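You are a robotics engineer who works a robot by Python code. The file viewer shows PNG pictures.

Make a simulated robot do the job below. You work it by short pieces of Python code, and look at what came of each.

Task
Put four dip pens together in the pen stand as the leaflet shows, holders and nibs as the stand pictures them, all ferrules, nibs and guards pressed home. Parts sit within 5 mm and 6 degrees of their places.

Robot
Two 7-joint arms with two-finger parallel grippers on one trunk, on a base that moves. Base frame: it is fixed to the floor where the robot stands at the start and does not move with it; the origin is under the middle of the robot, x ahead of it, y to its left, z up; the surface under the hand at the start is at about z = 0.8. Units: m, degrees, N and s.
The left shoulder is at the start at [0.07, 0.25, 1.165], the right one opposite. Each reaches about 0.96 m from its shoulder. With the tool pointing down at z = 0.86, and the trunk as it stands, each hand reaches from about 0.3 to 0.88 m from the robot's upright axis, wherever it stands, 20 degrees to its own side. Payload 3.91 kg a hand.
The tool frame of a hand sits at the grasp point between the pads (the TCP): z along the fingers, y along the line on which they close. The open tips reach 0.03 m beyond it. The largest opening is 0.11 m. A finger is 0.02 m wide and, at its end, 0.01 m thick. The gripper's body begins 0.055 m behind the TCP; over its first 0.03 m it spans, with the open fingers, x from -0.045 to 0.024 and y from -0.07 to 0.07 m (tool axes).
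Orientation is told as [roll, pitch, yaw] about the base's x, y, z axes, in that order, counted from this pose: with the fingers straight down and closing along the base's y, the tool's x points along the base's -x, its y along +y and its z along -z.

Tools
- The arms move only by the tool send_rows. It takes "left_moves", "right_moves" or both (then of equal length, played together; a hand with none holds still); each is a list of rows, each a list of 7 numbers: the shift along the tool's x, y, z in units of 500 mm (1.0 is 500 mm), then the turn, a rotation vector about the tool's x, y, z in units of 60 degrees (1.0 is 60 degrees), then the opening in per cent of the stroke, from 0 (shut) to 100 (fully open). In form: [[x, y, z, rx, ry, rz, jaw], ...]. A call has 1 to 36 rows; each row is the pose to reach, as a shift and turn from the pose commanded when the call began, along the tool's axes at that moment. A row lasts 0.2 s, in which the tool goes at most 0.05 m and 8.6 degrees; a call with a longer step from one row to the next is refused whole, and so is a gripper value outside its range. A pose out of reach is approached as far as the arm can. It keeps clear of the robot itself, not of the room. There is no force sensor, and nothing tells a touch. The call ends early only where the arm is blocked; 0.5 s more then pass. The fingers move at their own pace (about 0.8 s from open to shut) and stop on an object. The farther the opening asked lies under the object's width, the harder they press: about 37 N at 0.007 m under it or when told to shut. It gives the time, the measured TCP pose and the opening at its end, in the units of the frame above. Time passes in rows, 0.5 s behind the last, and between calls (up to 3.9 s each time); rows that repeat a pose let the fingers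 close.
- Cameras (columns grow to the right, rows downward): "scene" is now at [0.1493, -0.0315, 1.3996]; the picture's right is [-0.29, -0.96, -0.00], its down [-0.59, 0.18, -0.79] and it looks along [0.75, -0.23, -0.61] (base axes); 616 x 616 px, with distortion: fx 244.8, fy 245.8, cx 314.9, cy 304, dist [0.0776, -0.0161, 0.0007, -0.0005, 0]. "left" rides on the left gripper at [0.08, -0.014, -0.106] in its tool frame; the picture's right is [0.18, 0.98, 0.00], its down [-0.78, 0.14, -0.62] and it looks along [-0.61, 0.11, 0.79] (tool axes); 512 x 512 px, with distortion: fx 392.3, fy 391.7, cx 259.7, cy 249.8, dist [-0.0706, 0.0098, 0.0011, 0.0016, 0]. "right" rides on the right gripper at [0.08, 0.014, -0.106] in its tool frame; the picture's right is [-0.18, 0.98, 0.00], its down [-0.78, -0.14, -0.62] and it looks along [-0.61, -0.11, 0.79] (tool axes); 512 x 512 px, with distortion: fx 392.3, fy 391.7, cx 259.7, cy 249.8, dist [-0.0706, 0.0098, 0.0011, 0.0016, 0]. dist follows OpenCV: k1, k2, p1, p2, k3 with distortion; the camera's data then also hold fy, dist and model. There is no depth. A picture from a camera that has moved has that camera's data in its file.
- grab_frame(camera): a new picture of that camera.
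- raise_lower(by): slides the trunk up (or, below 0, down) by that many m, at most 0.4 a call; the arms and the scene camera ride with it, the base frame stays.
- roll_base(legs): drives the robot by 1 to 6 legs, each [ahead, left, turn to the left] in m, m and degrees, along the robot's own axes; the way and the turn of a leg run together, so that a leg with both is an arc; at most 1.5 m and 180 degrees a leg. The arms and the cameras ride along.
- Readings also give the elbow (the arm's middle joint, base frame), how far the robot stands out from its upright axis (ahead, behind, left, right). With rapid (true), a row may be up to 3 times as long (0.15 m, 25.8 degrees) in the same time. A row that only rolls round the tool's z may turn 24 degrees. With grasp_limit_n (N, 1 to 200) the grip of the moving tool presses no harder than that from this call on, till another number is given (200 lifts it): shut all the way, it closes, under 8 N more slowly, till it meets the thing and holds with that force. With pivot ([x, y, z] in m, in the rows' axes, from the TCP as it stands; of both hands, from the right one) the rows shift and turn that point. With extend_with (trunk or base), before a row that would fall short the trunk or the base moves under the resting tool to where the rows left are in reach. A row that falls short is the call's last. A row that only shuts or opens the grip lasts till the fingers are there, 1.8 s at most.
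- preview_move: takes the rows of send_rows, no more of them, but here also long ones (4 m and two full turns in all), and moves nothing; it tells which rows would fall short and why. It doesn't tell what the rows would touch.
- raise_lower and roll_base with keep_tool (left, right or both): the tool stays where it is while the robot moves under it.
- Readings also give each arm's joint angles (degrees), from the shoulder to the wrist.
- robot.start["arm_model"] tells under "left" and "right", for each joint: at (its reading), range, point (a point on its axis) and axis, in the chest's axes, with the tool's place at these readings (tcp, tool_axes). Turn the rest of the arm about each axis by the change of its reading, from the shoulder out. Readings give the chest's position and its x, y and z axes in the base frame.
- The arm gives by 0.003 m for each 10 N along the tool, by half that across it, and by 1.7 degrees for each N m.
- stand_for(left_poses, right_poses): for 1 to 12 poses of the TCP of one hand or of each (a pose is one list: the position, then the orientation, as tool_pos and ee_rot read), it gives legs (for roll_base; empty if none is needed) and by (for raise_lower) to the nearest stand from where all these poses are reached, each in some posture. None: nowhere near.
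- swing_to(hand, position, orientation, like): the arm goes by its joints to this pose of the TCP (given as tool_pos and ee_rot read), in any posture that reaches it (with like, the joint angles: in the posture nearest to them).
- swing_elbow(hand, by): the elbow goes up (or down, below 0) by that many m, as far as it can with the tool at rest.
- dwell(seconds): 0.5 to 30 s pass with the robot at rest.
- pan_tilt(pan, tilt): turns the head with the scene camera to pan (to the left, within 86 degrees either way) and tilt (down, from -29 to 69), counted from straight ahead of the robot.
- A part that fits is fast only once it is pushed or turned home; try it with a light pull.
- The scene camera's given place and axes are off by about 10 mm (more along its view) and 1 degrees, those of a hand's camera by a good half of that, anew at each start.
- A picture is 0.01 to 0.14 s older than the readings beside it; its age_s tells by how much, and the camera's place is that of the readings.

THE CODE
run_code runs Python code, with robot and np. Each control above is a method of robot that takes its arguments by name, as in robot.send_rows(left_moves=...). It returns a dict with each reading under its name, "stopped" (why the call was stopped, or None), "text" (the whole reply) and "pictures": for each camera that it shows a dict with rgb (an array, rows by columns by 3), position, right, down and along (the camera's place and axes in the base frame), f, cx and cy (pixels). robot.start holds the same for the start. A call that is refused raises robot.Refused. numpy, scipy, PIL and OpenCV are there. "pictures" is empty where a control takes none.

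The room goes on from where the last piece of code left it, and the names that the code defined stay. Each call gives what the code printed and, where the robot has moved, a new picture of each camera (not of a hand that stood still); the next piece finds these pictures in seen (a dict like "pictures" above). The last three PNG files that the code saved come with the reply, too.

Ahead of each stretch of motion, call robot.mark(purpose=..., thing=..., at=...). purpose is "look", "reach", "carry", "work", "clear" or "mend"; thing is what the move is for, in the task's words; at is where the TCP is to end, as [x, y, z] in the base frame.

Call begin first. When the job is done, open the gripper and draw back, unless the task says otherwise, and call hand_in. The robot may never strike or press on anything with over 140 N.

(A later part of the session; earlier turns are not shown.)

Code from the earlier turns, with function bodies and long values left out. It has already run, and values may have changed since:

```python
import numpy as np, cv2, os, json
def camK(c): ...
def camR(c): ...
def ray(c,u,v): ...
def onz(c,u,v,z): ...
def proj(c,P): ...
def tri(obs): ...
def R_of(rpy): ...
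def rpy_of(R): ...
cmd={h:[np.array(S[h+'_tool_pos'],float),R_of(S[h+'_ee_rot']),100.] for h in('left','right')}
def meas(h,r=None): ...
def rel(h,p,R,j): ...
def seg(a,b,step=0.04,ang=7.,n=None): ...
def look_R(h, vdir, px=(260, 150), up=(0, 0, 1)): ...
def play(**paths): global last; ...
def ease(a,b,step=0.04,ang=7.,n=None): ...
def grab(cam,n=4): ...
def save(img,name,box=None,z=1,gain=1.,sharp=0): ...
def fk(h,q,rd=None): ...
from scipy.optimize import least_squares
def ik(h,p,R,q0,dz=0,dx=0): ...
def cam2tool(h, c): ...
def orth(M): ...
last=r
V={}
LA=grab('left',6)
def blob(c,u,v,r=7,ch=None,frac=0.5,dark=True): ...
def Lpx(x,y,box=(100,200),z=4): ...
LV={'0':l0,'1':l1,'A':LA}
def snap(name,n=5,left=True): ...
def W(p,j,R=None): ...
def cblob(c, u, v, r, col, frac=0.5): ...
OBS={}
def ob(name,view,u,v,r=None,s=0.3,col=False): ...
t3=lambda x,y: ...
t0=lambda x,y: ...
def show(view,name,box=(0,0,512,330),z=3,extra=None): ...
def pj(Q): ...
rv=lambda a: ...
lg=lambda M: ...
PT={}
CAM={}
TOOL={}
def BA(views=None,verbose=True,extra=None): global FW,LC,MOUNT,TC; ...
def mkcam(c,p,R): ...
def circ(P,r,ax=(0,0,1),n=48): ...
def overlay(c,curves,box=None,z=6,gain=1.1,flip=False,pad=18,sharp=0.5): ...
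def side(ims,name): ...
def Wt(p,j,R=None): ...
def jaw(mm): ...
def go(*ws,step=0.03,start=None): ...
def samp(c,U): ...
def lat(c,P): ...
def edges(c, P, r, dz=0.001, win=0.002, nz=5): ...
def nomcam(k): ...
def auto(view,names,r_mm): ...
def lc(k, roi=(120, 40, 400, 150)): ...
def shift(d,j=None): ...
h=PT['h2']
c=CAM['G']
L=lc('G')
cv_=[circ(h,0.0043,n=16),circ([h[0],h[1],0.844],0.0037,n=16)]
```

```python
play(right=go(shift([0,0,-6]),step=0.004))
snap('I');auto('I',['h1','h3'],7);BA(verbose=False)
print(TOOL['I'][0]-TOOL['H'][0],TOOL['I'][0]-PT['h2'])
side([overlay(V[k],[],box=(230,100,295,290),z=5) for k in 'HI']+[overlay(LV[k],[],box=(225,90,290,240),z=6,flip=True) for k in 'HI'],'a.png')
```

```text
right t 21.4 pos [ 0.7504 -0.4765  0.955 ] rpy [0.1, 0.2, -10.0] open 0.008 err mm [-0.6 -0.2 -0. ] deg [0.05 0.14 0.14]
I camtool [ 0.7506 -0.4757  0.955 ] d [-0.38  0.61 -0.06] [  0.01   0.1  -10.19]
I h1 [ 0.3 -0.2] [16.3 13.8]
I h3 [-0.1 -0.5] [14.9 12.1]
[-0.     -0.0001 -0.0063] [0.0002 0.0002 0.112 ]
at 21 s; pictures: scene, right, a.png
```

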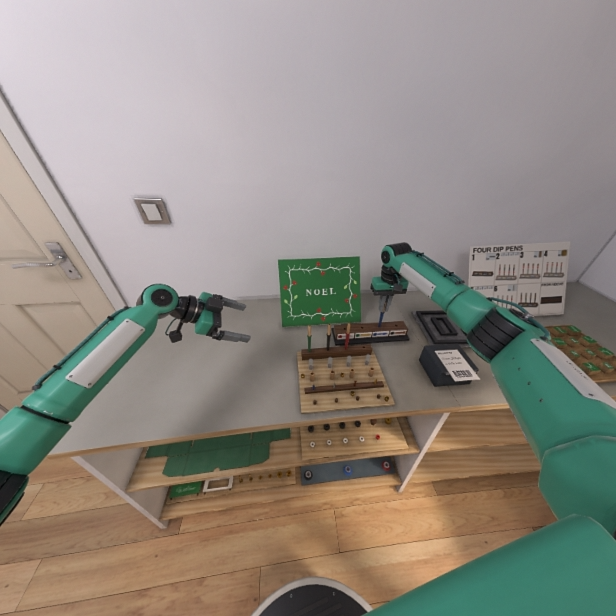

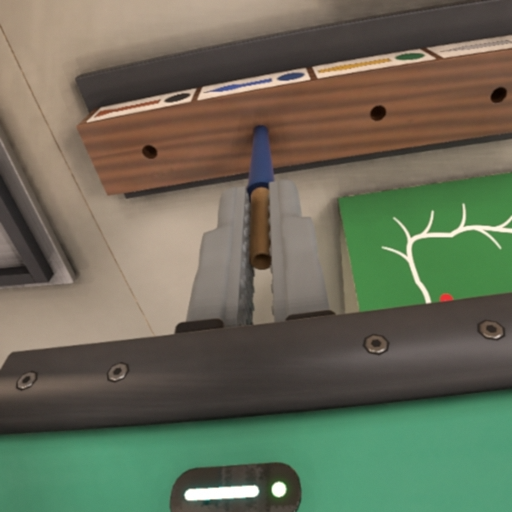

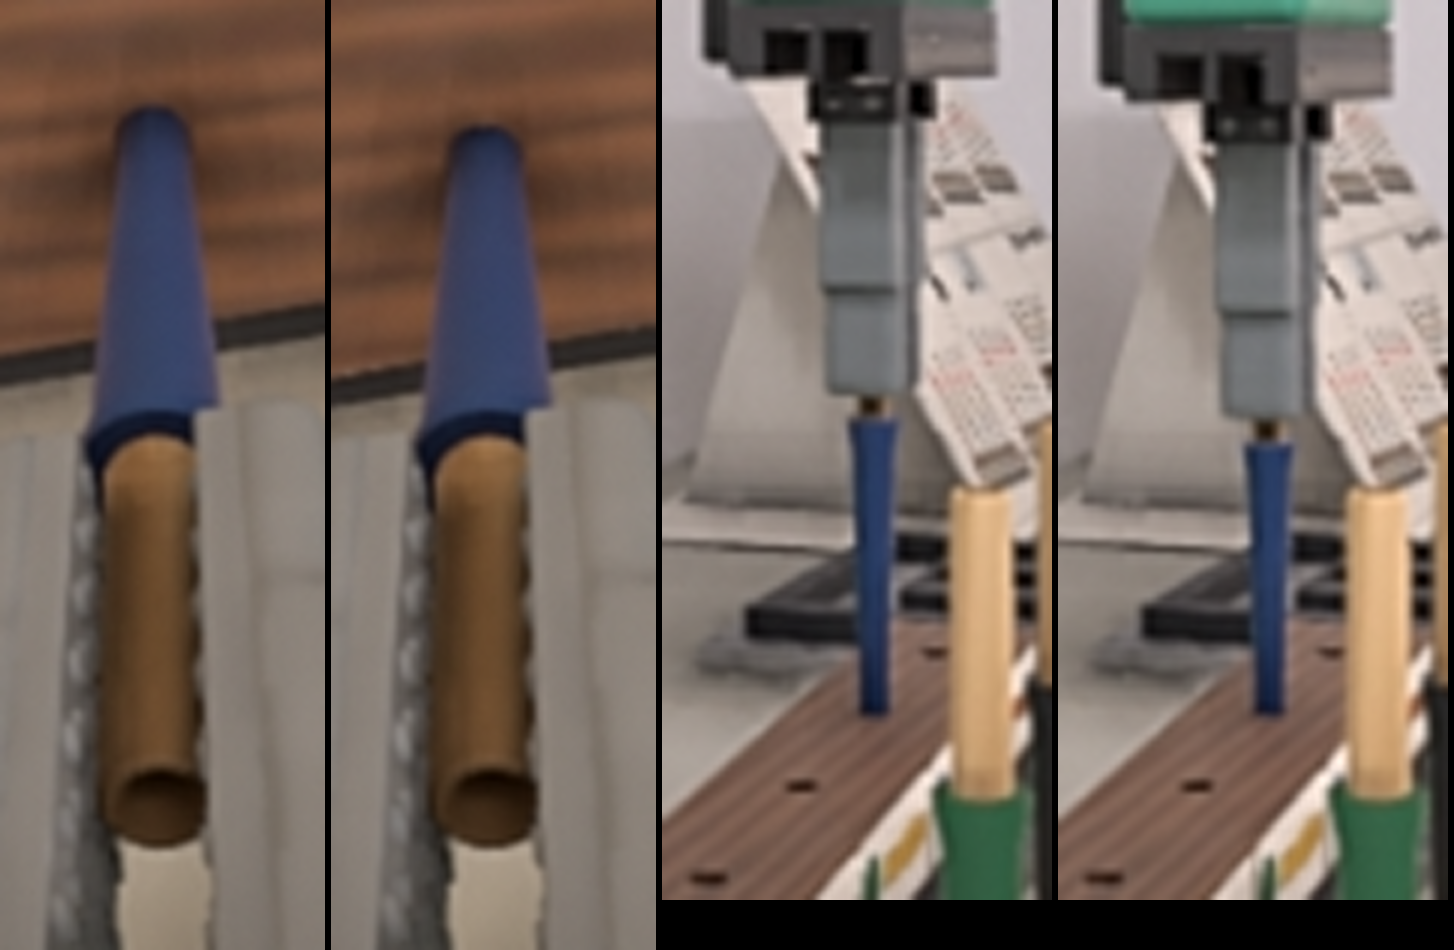

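```python
play(right=go(shift([0,0,-3]),step=0.004))
snap('J');auto('J',['h1','h3'],7)
robot.mark(purpose='clear',thing='blue holder',at=[0.7505,-0.4764,1.0])
play(right=[shift([0,0,0],24)])
snap('K');auto('K',['h1','h3'],7);BA(verbose=False)
print(TOOL['J'][0]-TOOL['I'][0],TOOL['K'][0]-TOOL['I'][0])
side([overlay(V[k],[],box=(230,100,295,290),z=5) for k in 'JK']+[overlay(LV[k],[],box=(225,90,290,240),z=6,flip=True) for k in 'JK'],'a.png')
t=np.array([0.6853,-0.3107,0.956])
robot.mark(purpose='reach',thing='red holder',at=[t[0],t[1],0.95])
h=PT['h2']
play(right=go(Wt([h[0],h[1],1.005],24),Wt([t[0],t[1],1.003],24),step=0.035))
snap('M')
```

```text
right t 21.9 pos [ 0.7507 -0.4757  0.9549] rpy [0.1, 0.0, -10.0] open 0.008 err mm [-0.3  0.6  2.9] deg [ 0.02 -0.05  0.14]
J camtool [ 0.7512 -0.4754  0.9549] d [0.25 0.86 2.89] [  0.01  -0.08 -10.18]
J h1 [1.2 1.3] [16.4 13.8]
J h3 [1.2 1. ] [14.8 12.2]
right t 22.5 pos [ 0.7501 -0.4763  0.9525] rpy [0.1, 0.1, -10.0] open 0.0262 err mm [-0.9 -0.   0.5] deg [0.04 0.05 0.14]
K camtool [ 0.7508 -0.4761  0.9529] d [-0.13  0.19  0.9 ] [  0.02   0.06 -10.05]
K h1 [-0.7  1.6] [16.6 13.8]
K h3 [-1.  2.] [14.9 12.1]
[-0.     -0.     -0.0007] [-0.0004  0.0004 -0.0028]
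right t 24.9 pos [ 0.6836 -0.312   1.0019] rpy [0.1, 0.0, -10.0] open 0.0262 err mm [-1.8 -1.  -1.1] deg [ 0.05 -0.01  0.3 ]
M camtool [ 0.6847 -0.312   1.0026] d [-0.7  -0.93 -0.42] [  0.04  -0.07 -10.1 ]
at 25 s; pictures: scene, right, a.png
```

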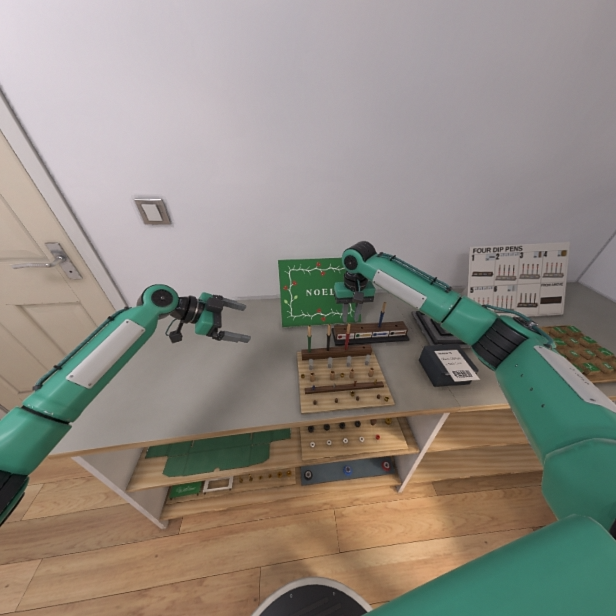

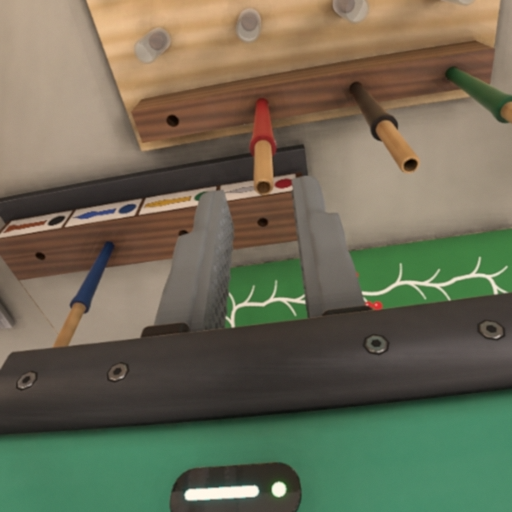

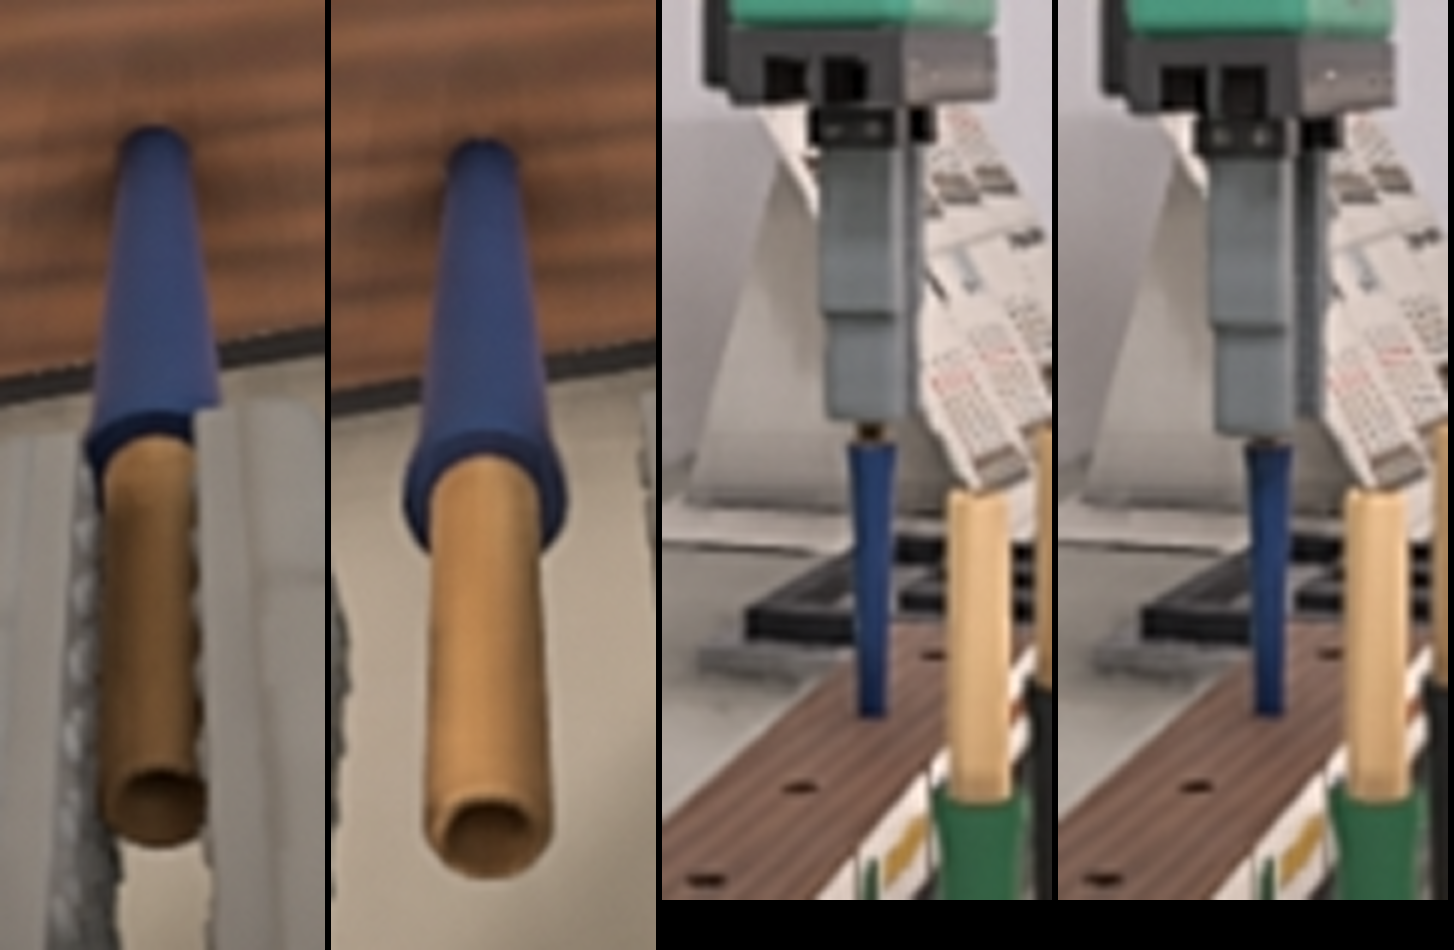

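```python
V['J'].pop('cmd',None)
def prior(k):
    pc,Rc=V[k]['cmd'][:2];return TC[1]@(pc-TC[2])+TC[2]+TC[0],TC[1]@Rc
def loc(k,contact=False,verbose=True):
    b=cam2tool('right',V[k]);m=meas('right',V[k]['rd']);pc=prior(k)
    ns=[n for n in OBS if k in OBS[n] and n in PT]
    P=np.array([PT[n] for n in ns]).reshape(-1,3);o=np.array([OBS[n][k] for n in ns]).reshape(-1,3)
    def f(x):
        p=pc[0]+x[:3]*1e-3;R=rv(x[3:]*1e-3)@pc[1]
        r=[x[:3]/(5 if contact else 0.5),x[3:]/(5 if contact else 1.2),(p-b[0])/8e-4,lg(R@b[1].T)/2.5e-3,(p-m[0])/9e-4,lg(R@m[1].T)/2.5e-3]
        if len(ns): r.append(((pj((P-(p+R@MOUNT[0]))@(R@MOUNT[1]))-o[:,:2])/o[:,2:]).ravel())
        return np.concatenate(r)
    s=least_squares(f,np.zeros(6),loss='soft_l1',f_scale=2);x=s.x
    TOOL[k]=(pc[0]+x[:3]*1e-3,rv(x[3:]*1e-3)@pc[1]);CAM[k]=mkcam(V[k],*TOOL[k])
    if verbose: print(k,'tool',TOOL[k][0],'dev',x.round(1),'res',dict(zip(ns,(proj(CAM[k],P)-o[:,:2]).round(1).tolist())) if len(ns) else '')
    return CAM[k]
def auto(view,names,r_mm,tol=2.5,verbose=False):
    c=CAM.get(view) or loc(view,verbose=False)
    for n in names:
        u,v=proj(c,PT[n])[0];r=int(round(r_mm*1e-3*392/((PT[n]-c['position'])@c['along'])))
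        if min(u,v)<r+3 or u>508-r: continue
        try: b=blob(c,u,v,r);b=blob(c,b[0],b[1],r)
        except Exception as e: print('fail',n);continue
        if np.hypot(b[0]-u,b[1]-v)>tol: print('skip',n,np.round(b,1),round(u,1),round(v,1));continue
        OBS.setdefault(n,{})[view]=(b[0],b[1],0.3)
        if verbose: print(view,n,np.round(np.array(b[:2])-[u,v],1),np.round(b[2:],1))
auto('M',['h0','h3','dk','db','dr'],7,verbose=True);auto('M',['tr'],4.2,verbose=True)
loc('M')
ob('tk','M',410.5,164.5,9);ob('rb','M',173,120.5,10)
for k,n in (('M','tr'),('C','tr'),('E','tr'),('M','tk'),('C','tb'),('B','tb')): print(k,n,onz(CAM[k],*OBS[n][k][:2],0.9562))
print(onz(CAM['M'],*OBS['rb']['M'][:2],0.8355))
t=onz(CAM['M'],*OBS['tr']['M'][:2],0.9562)
def holder(t,ax=(0,0,1)):
    t=np.array(t);ax=np.array(ax)
    return [circ(t,0.0045,ax,24),circ(t,0.003,ax,16),circ(t-ax*0.045,0.007,ax,24),circ(t-ax*0.045,0.0045,ax,24),circ(t-ax*0.1207,0.0042,ax,16)]
side([overlay(CAM[k],holder(t),z=6) for k in 'CEM']+[overlay(lc('M'),holder(t),z=6,flip=True)],'a.png')
```

```text
M h0 [-0.6  0.2] [10.   8.2]
M h3 [-0.1 -0.1] [9.9 6.1]
M dk [-0.1 -0. ] [16.7  6.4]
M db [-0.1  0.1] [16.7  7.3]
M dr [-0.2  0.4] [17.6  8.4]
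M tr [0.4 0.9] [13.9 11.4]
M tool [ 0.6845 -0.3112  1.0027] dev [-0.8 -0.5 -0.3  0.4 -0.8  2.8] res {'h0': [0.4, 0.1], 'h3': [-0.1, 0.1], 'dk': [-0.0, 0.1], 'db': [0.0, 0.0], 'dr': [0.1, -0.0], 'tr': [-0.3, -0.2]}
M tr [ 0.6855 -0.3106  0.9562]
C tr [ 0.6855 -0.3102  0.9562]
E tr [ 0.6858 -0.31    0.9562]
M tk [ 0.6971 -0.2464  0.9562]
C tb [ 0.6739 -0.3746  0.9562]
B tb [ 0.674  -0.3747  0.9562]
[ 0.674  -0.3748  0.8355]
at 25 s; pictures: none, as the robot has not moved
```

View /workdir/runs/start0/a.png

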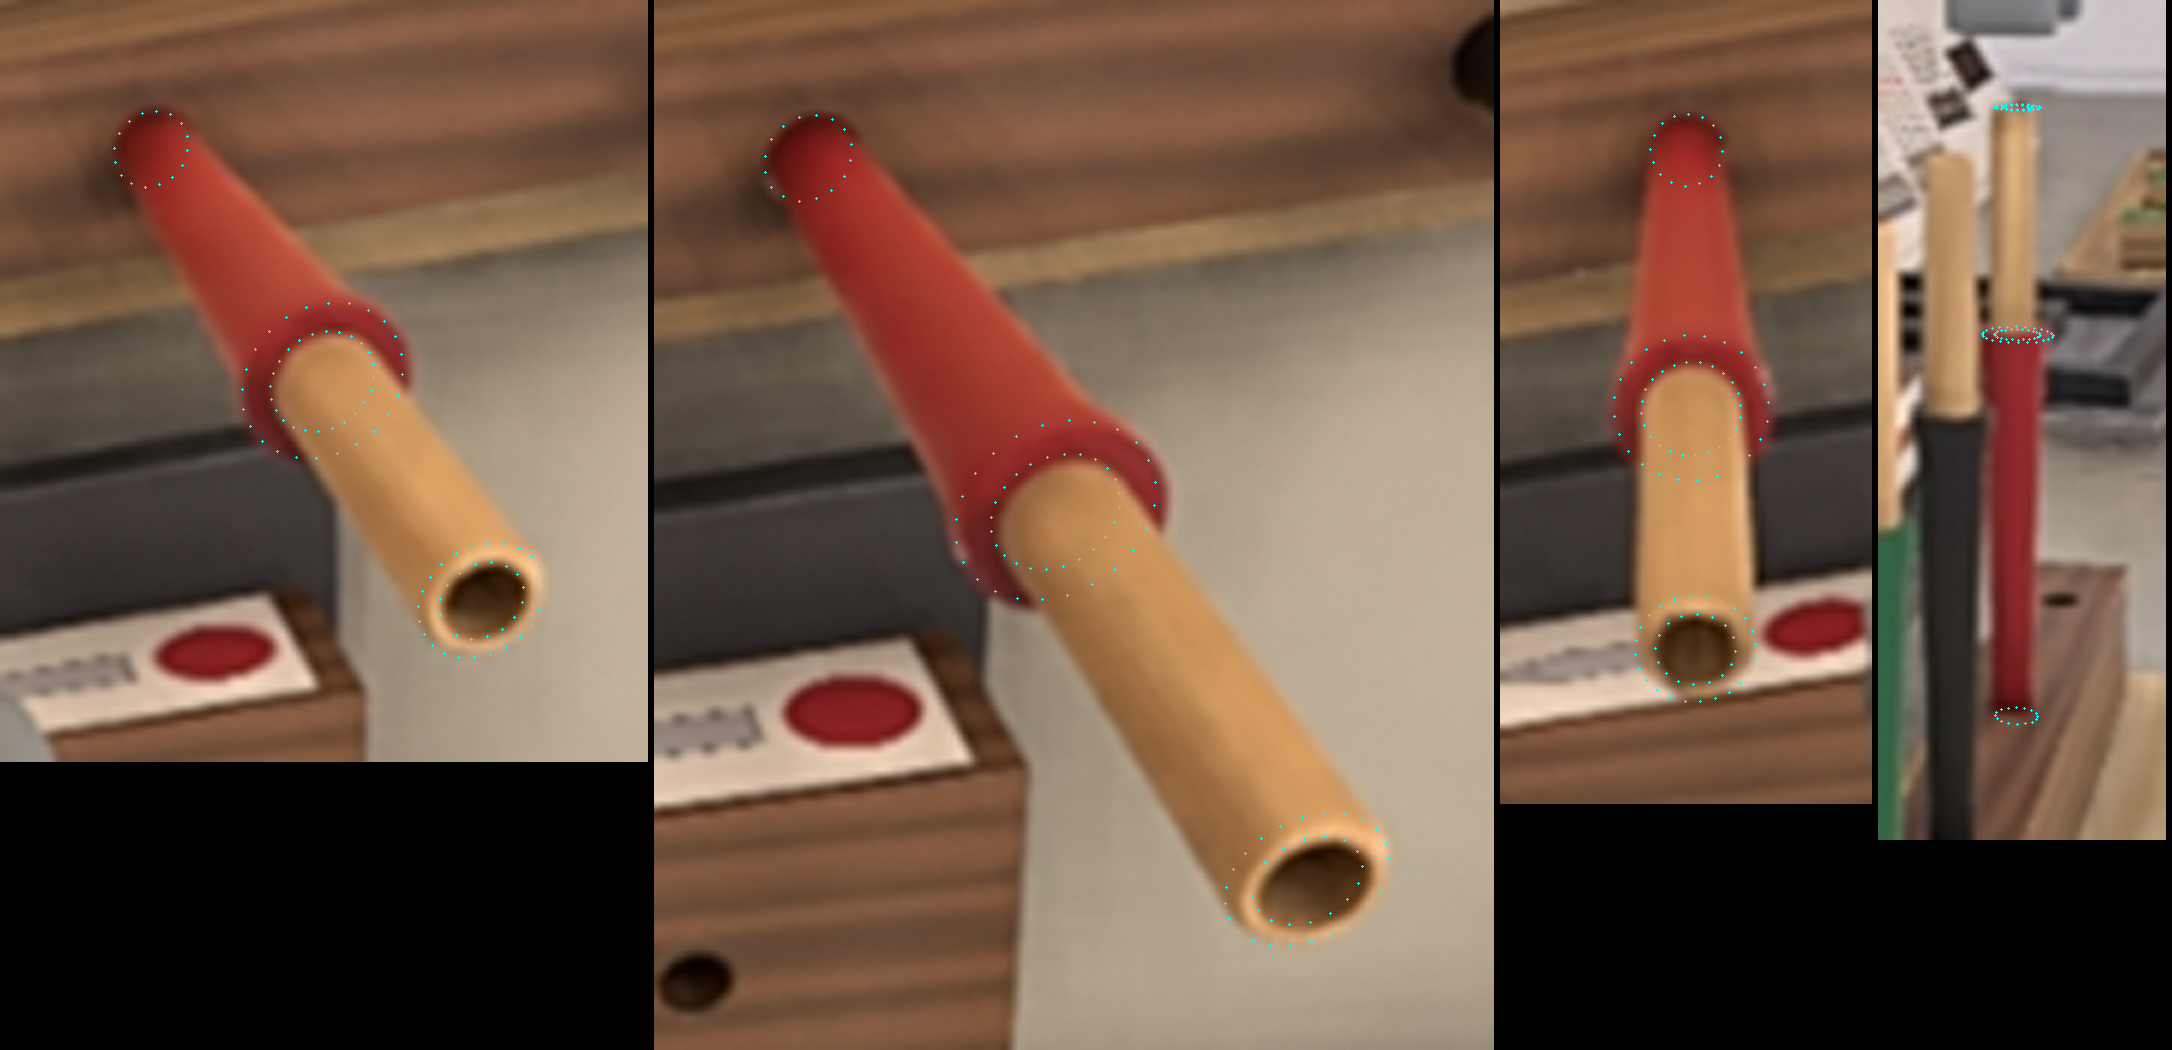

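```python
def take_holder(t,h,name,tag):
    robot.mark(purpose='reach',thing=name,at=[t[0],t[1],0.95])
    w=Wt([t[0],t[1],0.95],24)
    play(right=go(w,step=0.02)+[Wt([t[0],t[1],0.95],0)])
    snap(tag+'g')
    assert 0.006<last['right_opening']<0.0095
    robot.mark(purpose='carry',thing=name,at=[h[0],h[1],0.955])
    return go(Wt([t[0],t[1],0.985],0)+[0.012],Wt([t[0]+0.012,t[1]-0.003,1.001],0),step=0.025)
def tailcheck(k,h,holes,name='a.png'):
    auto(k,holes,7);c=loc(k);L=lc(k);A=[]
    for z in (0.852,0.858,0.864,0.87,0.88):
        rr=0.0037+max(0,z-0.86)*0.03
        a=edges(c,[h[0],h[1],z],rr,0.002);b=edges(L,[h[0],h[1],z],rr,0.002,0.003);A.append([a[0],b[0]])
        print(z,'R',*a,'L',*b)
    A=np.median(A,0);d=np.linalg.solve(np.array([lat(c,h)[:2],lat(L,h)[:2]]),A);print('tail offset mm',d,'tool-h',(TOOL[k][0]-h)*1e3)
    cv_=[circ(h,0.0043,n=16),circ([h[0],h[1],TOOL[k][0][2]-0.143],0.0035,n=16)]
    side([overlay(c,cv_,z=16,pad=10,gain=1.6),overlay(L,cv_,z=16,pad=10,gain=1.6,flip=True)],name)
    return d
t=np.array([0.6855,-0.3104,0.956]);h=PT['h0']
P=take_holder(t,h,'red holder','r')
play(right=P+go(Wt([h[0]+0.0005,h[1],0.999],0),Wt([h[0]+0.0005,h[1],0.989],0)+[0.007],start=P[-1],step=0.025))
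snap('rh');d=tailcheck('rh',h,['h1'])
```

```text
right t 26.5 pos [ 0.6856 -0.3109  0.9507] rpy [0.1, 0.2, -10.0] open 0.0079 err mm [-0.  -0.2  0.7] deg [0.09 0.19 0.3 ]
rg camtool [ 0.6862 -0.3106  0.9506] d [0.57 0.06 0.64] [  0.02   0.04 -10.14]
right t 29.5 pos [ 0.7755 -0.3425  0.9892] rpy [0.1, 0.1, -10.0] open 0.0079 err mm [-0.   0.1  0.2] deg [0.07 0.09 0.3 ]
rh camtool [ 0.7755 -0.3428  0.9893] d [ 0.01 -0.23  0.28] [ -0.03   0.03 -10.12]
rh tool [ 0.7755 -0.3424  0.9891] dev [ 0.2 -0.1  0.1  0.3  0.2  1.3] res {'h1': [0.0, 0.0]}
0.852 R 0.21 4.01 L 1.11 3.84
0.858 R 0.17 4.15 L 1.21 3.93
0.864 R 0.15 4.13 L 1.14 3.78
0.87 R 0.21 4.13 L 1.21 3.72
0.88 R 0.2 4.23 L 1.24 3.74
tail offset mm [ 1.2631 -0.2439] tool-h [  0.6512  -0.1219 146.2169]
at 29 s; pictures: scene, right, a.png
```

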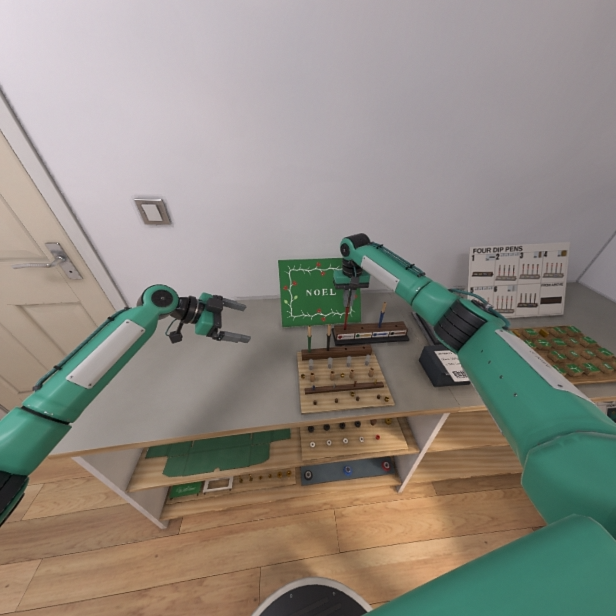

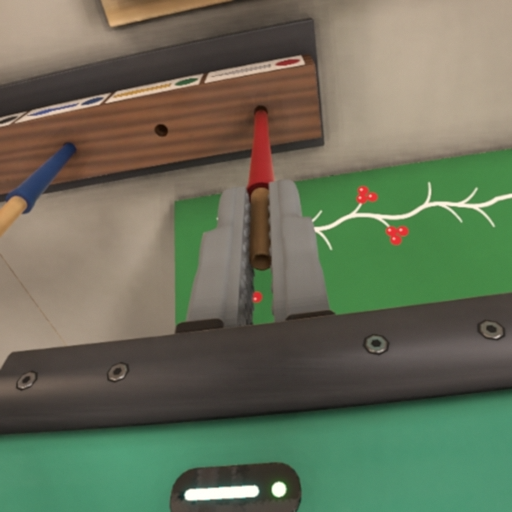

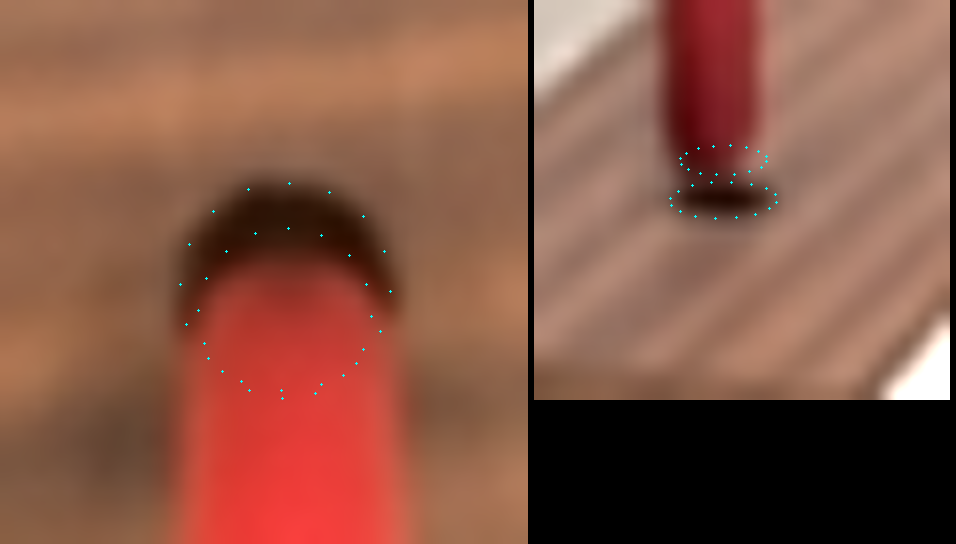

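```python
def seat_holder(d,k):
    z=TOOL[k][0][2]
    c=[-d[0],-d[1]]
    play(right=go(shift(c+[-1])+[0.004],shift(c+[-7])+[0.004],shift(c+[(0.9540-z)*1e3]),step=0.010))
seat_holder([1.05,-0.22],'rh')
snap('rs');auto('rs',['h1'],7);loc('rs',True)
side([overlay(V[k],[],box=(230,100,295,290),z=5) for k in ('rh','rs')]+[overlay(LV['rs'],[],box=(225,70,310,240),z=6,flip=True)],'a.png')
```

```text
right t 31.3 pos [ 0.7747 -0.3429  0.9559] rpy [0.1, 0.1, -9.9] open 0.0079 err mm [ 0.2 -0.6  2. ] deg [0.07 0.09 0.4 ]
rs camtool [ 0.7744 -0.3422  0.9532] d [-0.09  0.14 -0.67] [ -0.05   0.07 -10.04]
rs tool [ 0.7742 -0.342   0.9538] dev [-0.1  0.  -0.1  1.2  1.5  4.9] res {'h1': [0.0, -0.1]}
at 31 s; pictures: scene, right, a.png
```

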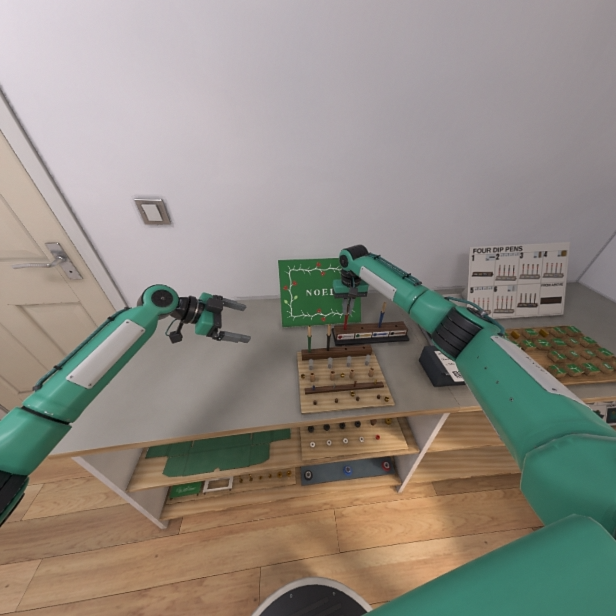

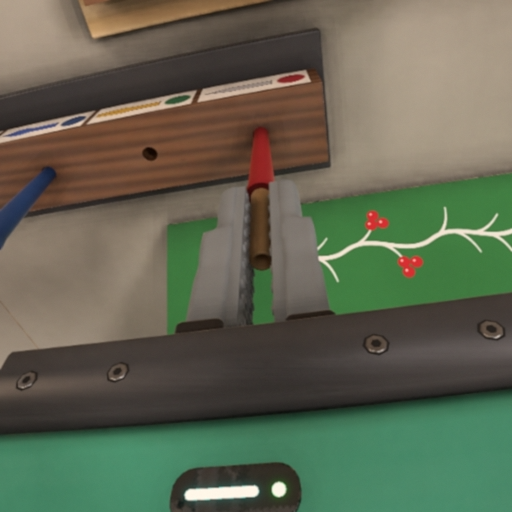

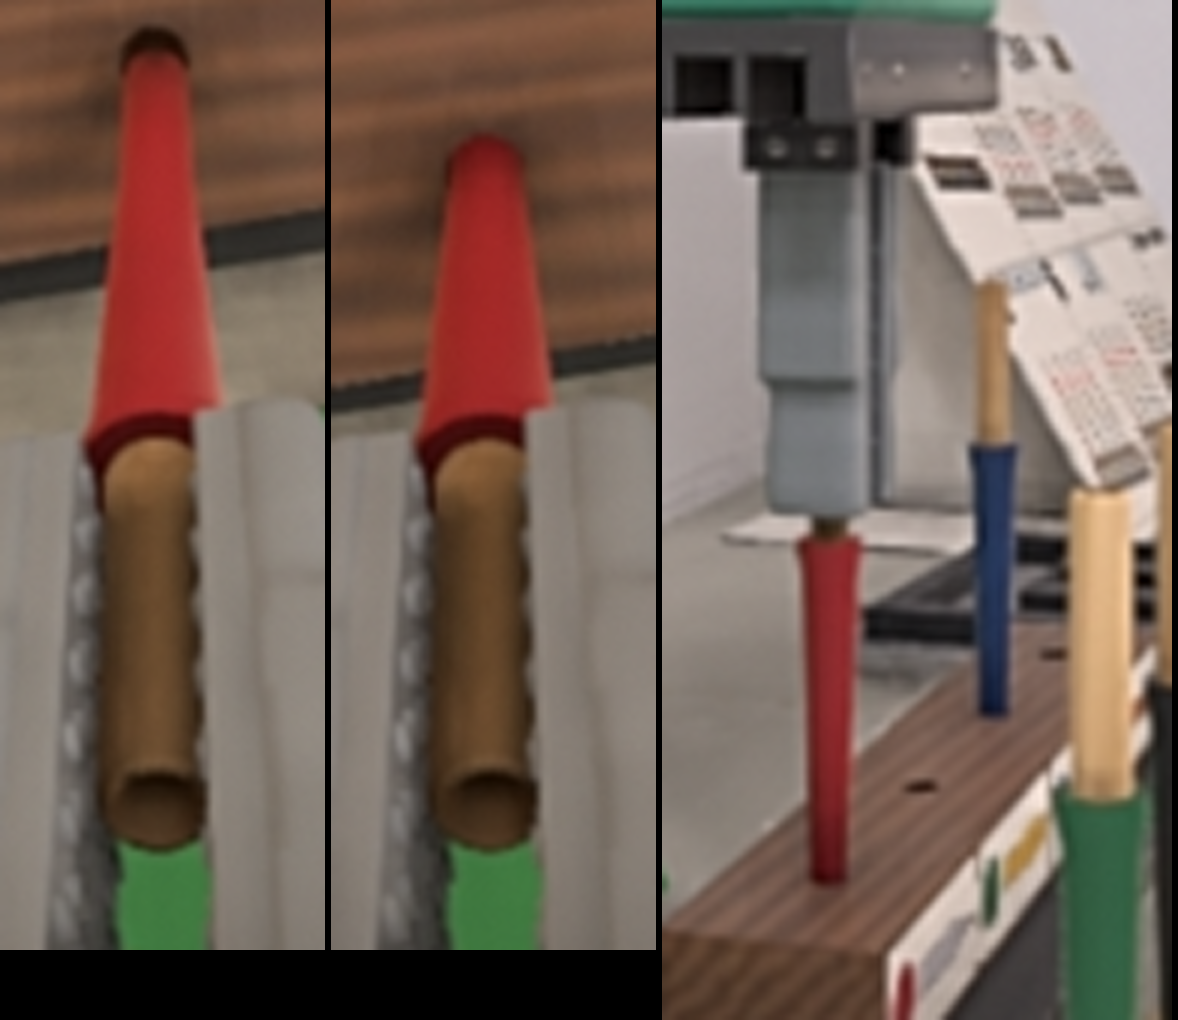

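```python
def flow(ws,rad=0.02,vmax=0.04,acc=0.013,v0=0.004,v1=0.003,start=None,ang=7.):
    # ws: [pos,R,jaw(,vmax of the leg that ends here)]; rounded corners, smooth speed
    a=start or cmd['right'];ws=[list(a[:3])]+[list(w) for w in ws];P=np.array([w[0] for w in ws]);n=len(ws)
    Lg=np.linalg.norm(np.diff(P,axis=0),axis=1)+1e-9
    rr=[0]+[min(rad,Lg[i-1]*0.5,Lg[i]*0.5) for i in range(1,n-1)]+[0]
    pts=[];par=[]
    for i in range(n-1):
        u=(P[i+1]-P[i])/Lg[i]
        for s in np.linspace(rr[i],Lg[i]-rr[i+1],30): pts.append(P[i]+u*s);par.append(i+s/Lg[i])
        if i<n-2:
            u2=(P[i+2]-P[i+1])/Lg[i+1];r=rr[i+1]
            for t in np.linspace(0,1,15)[1:-1]:
                pts.append((1-t)**2*(P[i+1]-u*r)+2*t*(1-t)*P[i+1]+t*t*(P[i+1]+u2*r));par.append((1-t)*(i+1-r/Lg[i])+t*(i+1+r/Lg[i+1]))
    pts=np.array(pts);par=np.array(par);ds=np.linalg.norm(np.diff(pts,axis=0),axis=1)+1e-9
    vm=[]
    for i in range(n-1):
        v=ws[i+1][3] if len(ws[i+1])>3 else vmax
        da=np.degrees(np.linalg.norm(lg(ws[i][1].T@ws[i+1][1])))
        vm.append(min(v,Lg[i]*ang/da*0.8) if da>1e-3 else v)
    v=np.array([vm[min(int(p),n-2)] for p in par])
    for i in range(1,n-1):
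        cs=((P[i]-P[i-1])/Lg[i-1])@((P[i+1]-P[i])/Lg[i])
        if cs<0.85: v[np.argmin(np.abs(par-i))]=min(v[np.argmin(np.abs(par-i))],max(0.008,rr[i]*0.9))
    v[0]=min(v[0],v0);v[-1]=min(v[-1],v1)
    for i in range(1,len(v)): v[i]=min(v[i],np.sqrt(v[i-1]**2+2*acc*ds[i-1]))
    for i in range(len(v)-2,-1,-1): v[i]=min(v[i],np.sqrt(v[i+1]**2+2*acc*ds[i]))
    T=np.r_[0,np.cumsum(2*ds/(v[1:]+v[:-1]))];N=int(np.ceil(T[-1]));out=[]
    for t in np.arange(1,N+1)/N*T[-1]:
        p=np.array([np.interp(t,T,pts[:,k]) for k in range(3)]);q=np.interp(t,T,par);i=min(int(q),n-2);s=q-i
        out.append([p,ws[i][1]@rv(lg(ws[i][1].T@ws[i+1][1])*s),ws[i][2]+(ws[i+1][2]-ws[i][2])*s])
    return out
NX=np.array([np.cos(np.radians(-10.3)),np.sin(np.radians(-10.3)),0]);NY=np.array([-NX[1],NX[0],0])
def at(p,z): return np.array([p[0],p[1],z])
def take_holder(t,name,tag,hfrom):
    robot.mark(purpose='clear',thing='holder in the stand',at=list(at(hfrom,1.0)))
    play(right=[shift([0,0,0],24)]+flow([Wt(at(hfrom,1.012),24),Wt(at(t,1.012),24),Wt(at(t,1.0),24)],rad=0.012,start=shift([0,0,0],24)))
    snap(tag+'a')
tk=np.array([0.6971,-0.2464,0.9562]);PT['tk']=tk.copy()
robot.mark(purpose='clear',thing='red holder',at=list(at(PT['h0'],1.0)))
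play(right=[shift([0,0,0],24)]);snap('rr')
robot.mark(purpose='reach',thing='black holder',at=list(at(tk,0.95)))
play(right=flow([Wt(at(PT['h0'],1.008),24),Wt(at(tk,1.008),24),Wt(at(tk,0.95),24)+[0.02]],rad=0.012))
snap('kp')
side([overlay(V['kp'],[],box=(200,100,330,290),z=4),overlay(V['D'],[],box=(200,100,330,290),z=4)],'a.png')
```

```text
right t 31.8 pos [ 0.7746 -0.3421  0.9542] rpy [0.0, 0.3, -10.1] open 0.0258 err mm [0.1 0.2 0.3] deg [0.01 0.3  0.2 ]
rr camtool [ 0.7749 -0.3427  0.9549] d [ 0.44 -0.37  1.  ] [  0.04   0.08 -10.02]
right t 35.1 pos [ 0.6964 -0.2468  0.9515] rpy [0.0, 0.1, -10.2] open 0.0258 err mm [-0.8 -0.1  1.4] deg [-0.03  0.11  0.1 ]
kp camtool [ 0.6963 -0.2452  0.9496] d [-0.99  1.5  -0.5 ] [-0.17 -0.08 -9.98]
at 35 s; pictures: scene, right, a.png
```

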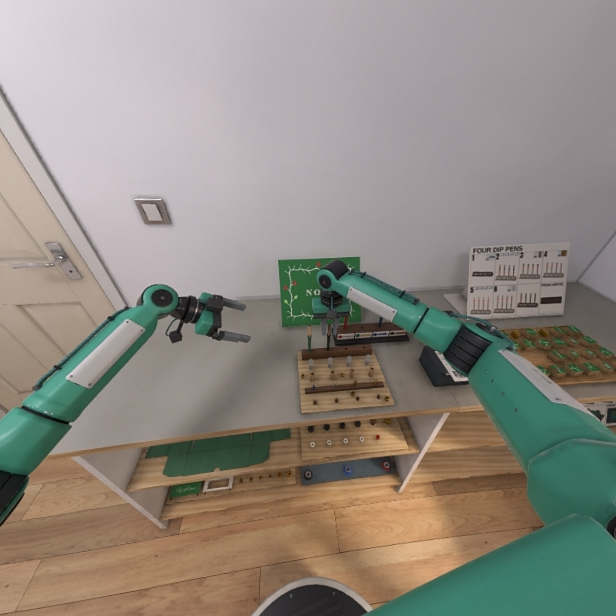

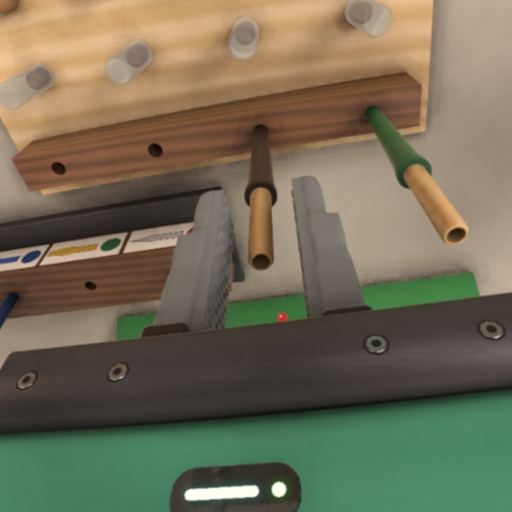

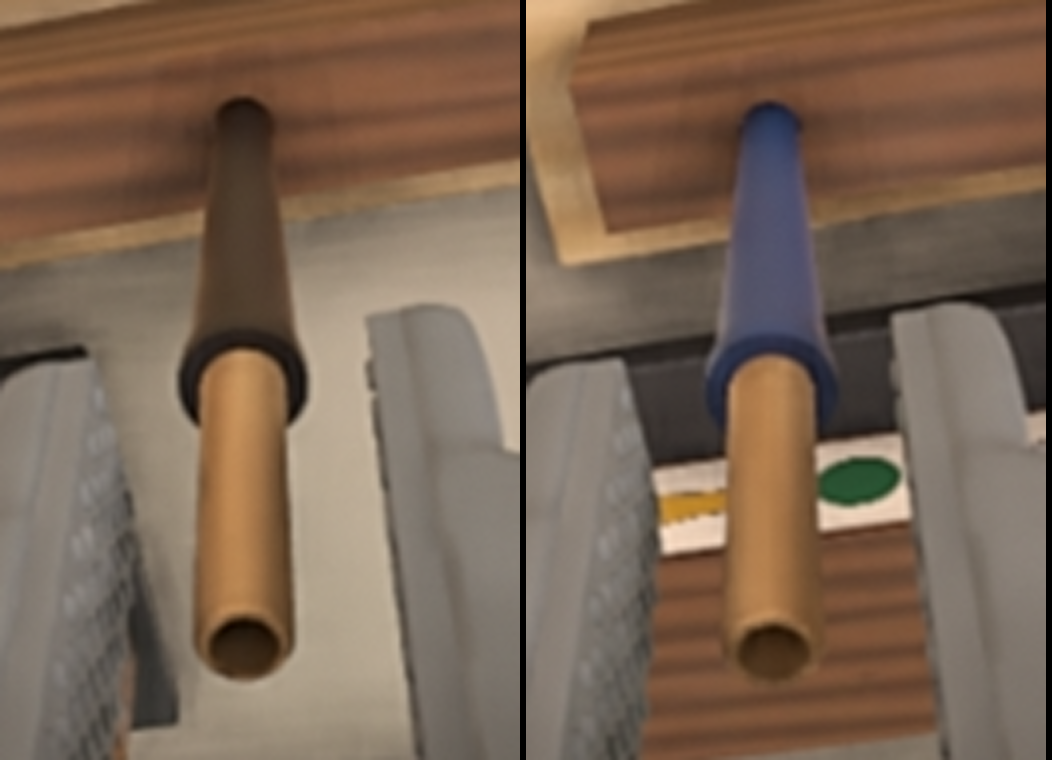

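```python
PT['rb']=np.array([0.674,-0.3748,0.8355])
auto('kp',['h1','dg','db','rb'],7);loc('kp');ob('tg','kp',456.5,235,11);ob('rr','kp',155,150,11)
tg=onz(CAM['kp'],*OBS['tg']['kp'][:2],0.9562);print(tg)
play(right=[shift([0,0,0],0)]);assert 0.006<last['right_opening']<0.0095
h=PT['h3']
robot.mark(purpose='carry',thing='black holder',at=list(at(h,0.954)))
play(right=flow([Wt(at(tk,0.984),0)+[0.012],Wt(at(tk,1.004),0),Wt(at(PT['h2']-0.042*NX,1.004),0),Wt(at(h,1.002),0),Wt(at(h,0.989),0)+[0.007]],rad=0.02))
snap('kh');d=tailcheck('kh',h,['h0','h1'])
```

```text
kp tool [ 0.6971 -0.2459  0.9502] dev [ 0.   0.5  0.2 -0.5 -0.2  1.7] res {'h1': [0.5, 0.0], 'db': [-0.1, 0.3], 'dg': [-0.2, 0.1], 'rb': [0.1, -0.2]}
[ 0.7095 -0.1819  0.9562]
right t 35.9 pos [ 0.6963 -0.2473  0.9501] rpy [0.0, 0.2, -10.2] open 0.0079 err mm [-0.9 -0.6  0. ] deg [-0.01  0.21  0.1 ]
right t 40.2 pos [ 0.7387 -0.5426  0.9896] rpy [0.0, 0.2, -10.2] open 0.0079 err mm [0.  0.9 0.8] deg [-0.01  0.21  0.1 ]
kh camtool [ 0.7393 -0.5431  0.9895] d [0.65 0.42 0.64] [ -0.06   0.03 -10.1 ]
kh tool [ 0.7387 -0.5431  0.9892] dev [ 0.2  0.1  0.2 -0.   0.6  0.8] res {'h1': [0.0, 0.0]}
0.852 R 0.32 4.08 L 0.17 4.01
0.858 R 0.35 3.42 L 0.1 4.07
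0.864 R 0.42 3.46 L 0.24 4.16
0.87 R 0.24 3.92 L 0.27 4.08
0.88 R 0.18 4.0 L 0.43 3.85
tail offset mm [0.2248 0.2587] tool-h [  0.2103   0.1498 146.3333]
at 40 s; pictures: scene, right, a.png
```

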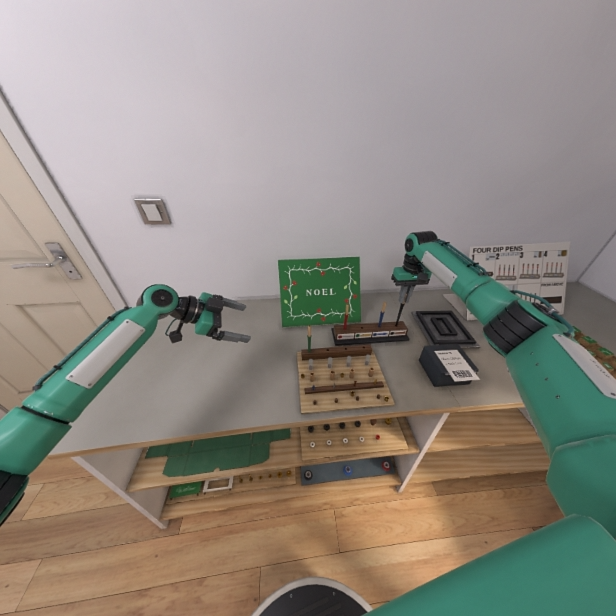

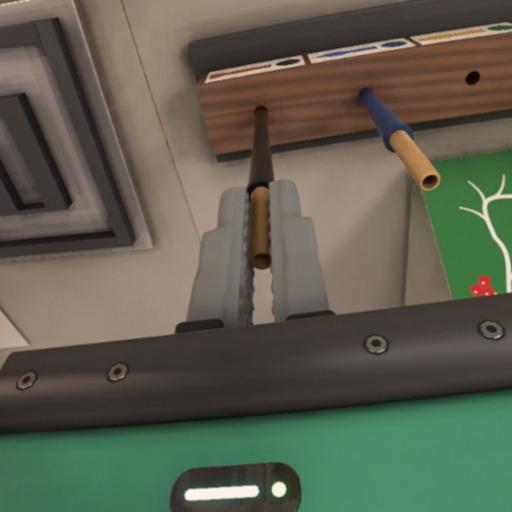

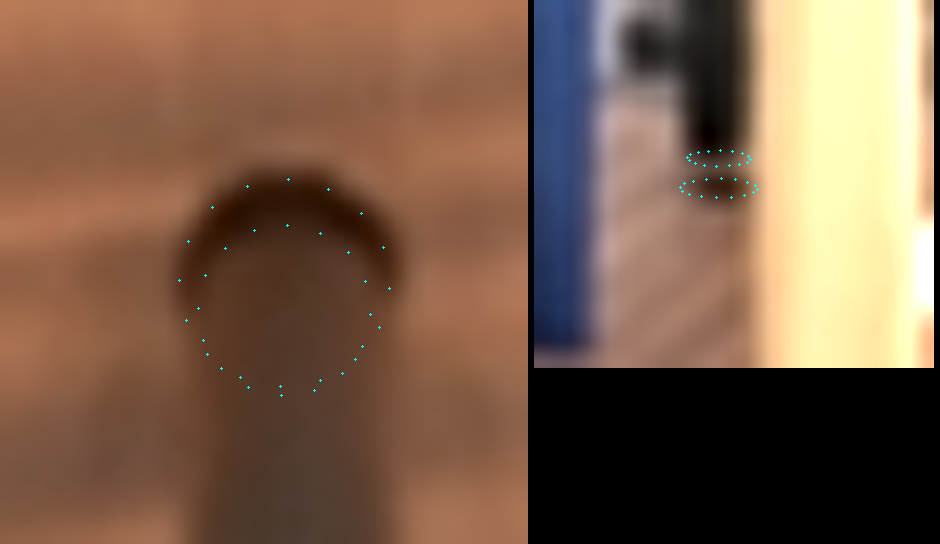

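```python
seat_holder([0.2,0.15],'kh')
snap('ks');auto('ks',['h1'],7);loc('ks',True)
s0=blob(V['kh'],262,261,8);s1=blob(V['ks'],262,261,8);print(s0,s1)
assert abs(s0[1]-s1[1])<1.5 and TOOL['ks'][0][2]<0.9565
robot.mark(purpose='clear',thing='black holder',at=list(at(PT['h3'],1.0)))
play(right=[shift([0,0,0],24)]);snap('kr')
robot.mark(purpose='reach',thing='green holder',at=list(at(tg,0.95)))
play(right=flow([Wt(at(PT['h3'],1.012),24),Wt(at(tg,1.010),24),Wt(at(tg,0.95),24)+[0.02]],rad=0.012))
snap('gp')
side([overlay(V['gp'],[],box=(200,100,330,290),z=4),overlay(V['D'],[],box=(200,100,330,290),z=4),overlay(LV['gp'],[],box=(225,70,310,240),z=5,flip=True)],'a.png')
```

```text
right t 42.0 pos [ 0.7375 -0.5441  0.9551] rpy [0.0, 0.1, -10.2] open 0.0079 err mm [-1.  -0.4  1.5] deg [-0.03  0.11  0.1 ]
ks camtool [ 0.7378 -0.543   0.9545] d [-0.67  0.66  0.92] [ -0.09  -0.08 -10.12]
ks tool [ 0.7377 -0.5435  0.9548] dev [-0.6 -0.1  1.  -0.6  0.3  2.2] res 
(np.float64(262.9382480396203), np.float64(256.9690466364012), np.float64(15.699704386761638), np.float64(6.759012874332336)) (np.float64(262.7102711101586), np.float64(256.77922738962707), np.float64(15.774674431072766), np.float64(6.4679835010434985))
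right t 42.6 pos [ 0.7356 -0.5439  0.9541] rpy [0.0, 0.2, -10.2] open 0.026 err mm [-2.9 -0.2  0.5] deg [-0.01  0.21  0.1 ]
kr camtool [ 0.738  -0.5431  0.9539] d [-0.5   0.6   0.34] [ -0.01  -0.03 -10.06]
right t 47.3 pos [ 0.7091 -0.1817  0.9504] rpy [0.0, 0.2, -10.2] open 0.026 err mm [-0.5  0.4  0.3] deg [-0.01  0.21  0.1 ]
gp camtool [ 0.7095 -0.1806  0.9503] d [-0.18  1.53  0.21] [ -0.14  -0.06 -10.11]
at 47 s; pictures: scene, right, a.png
```

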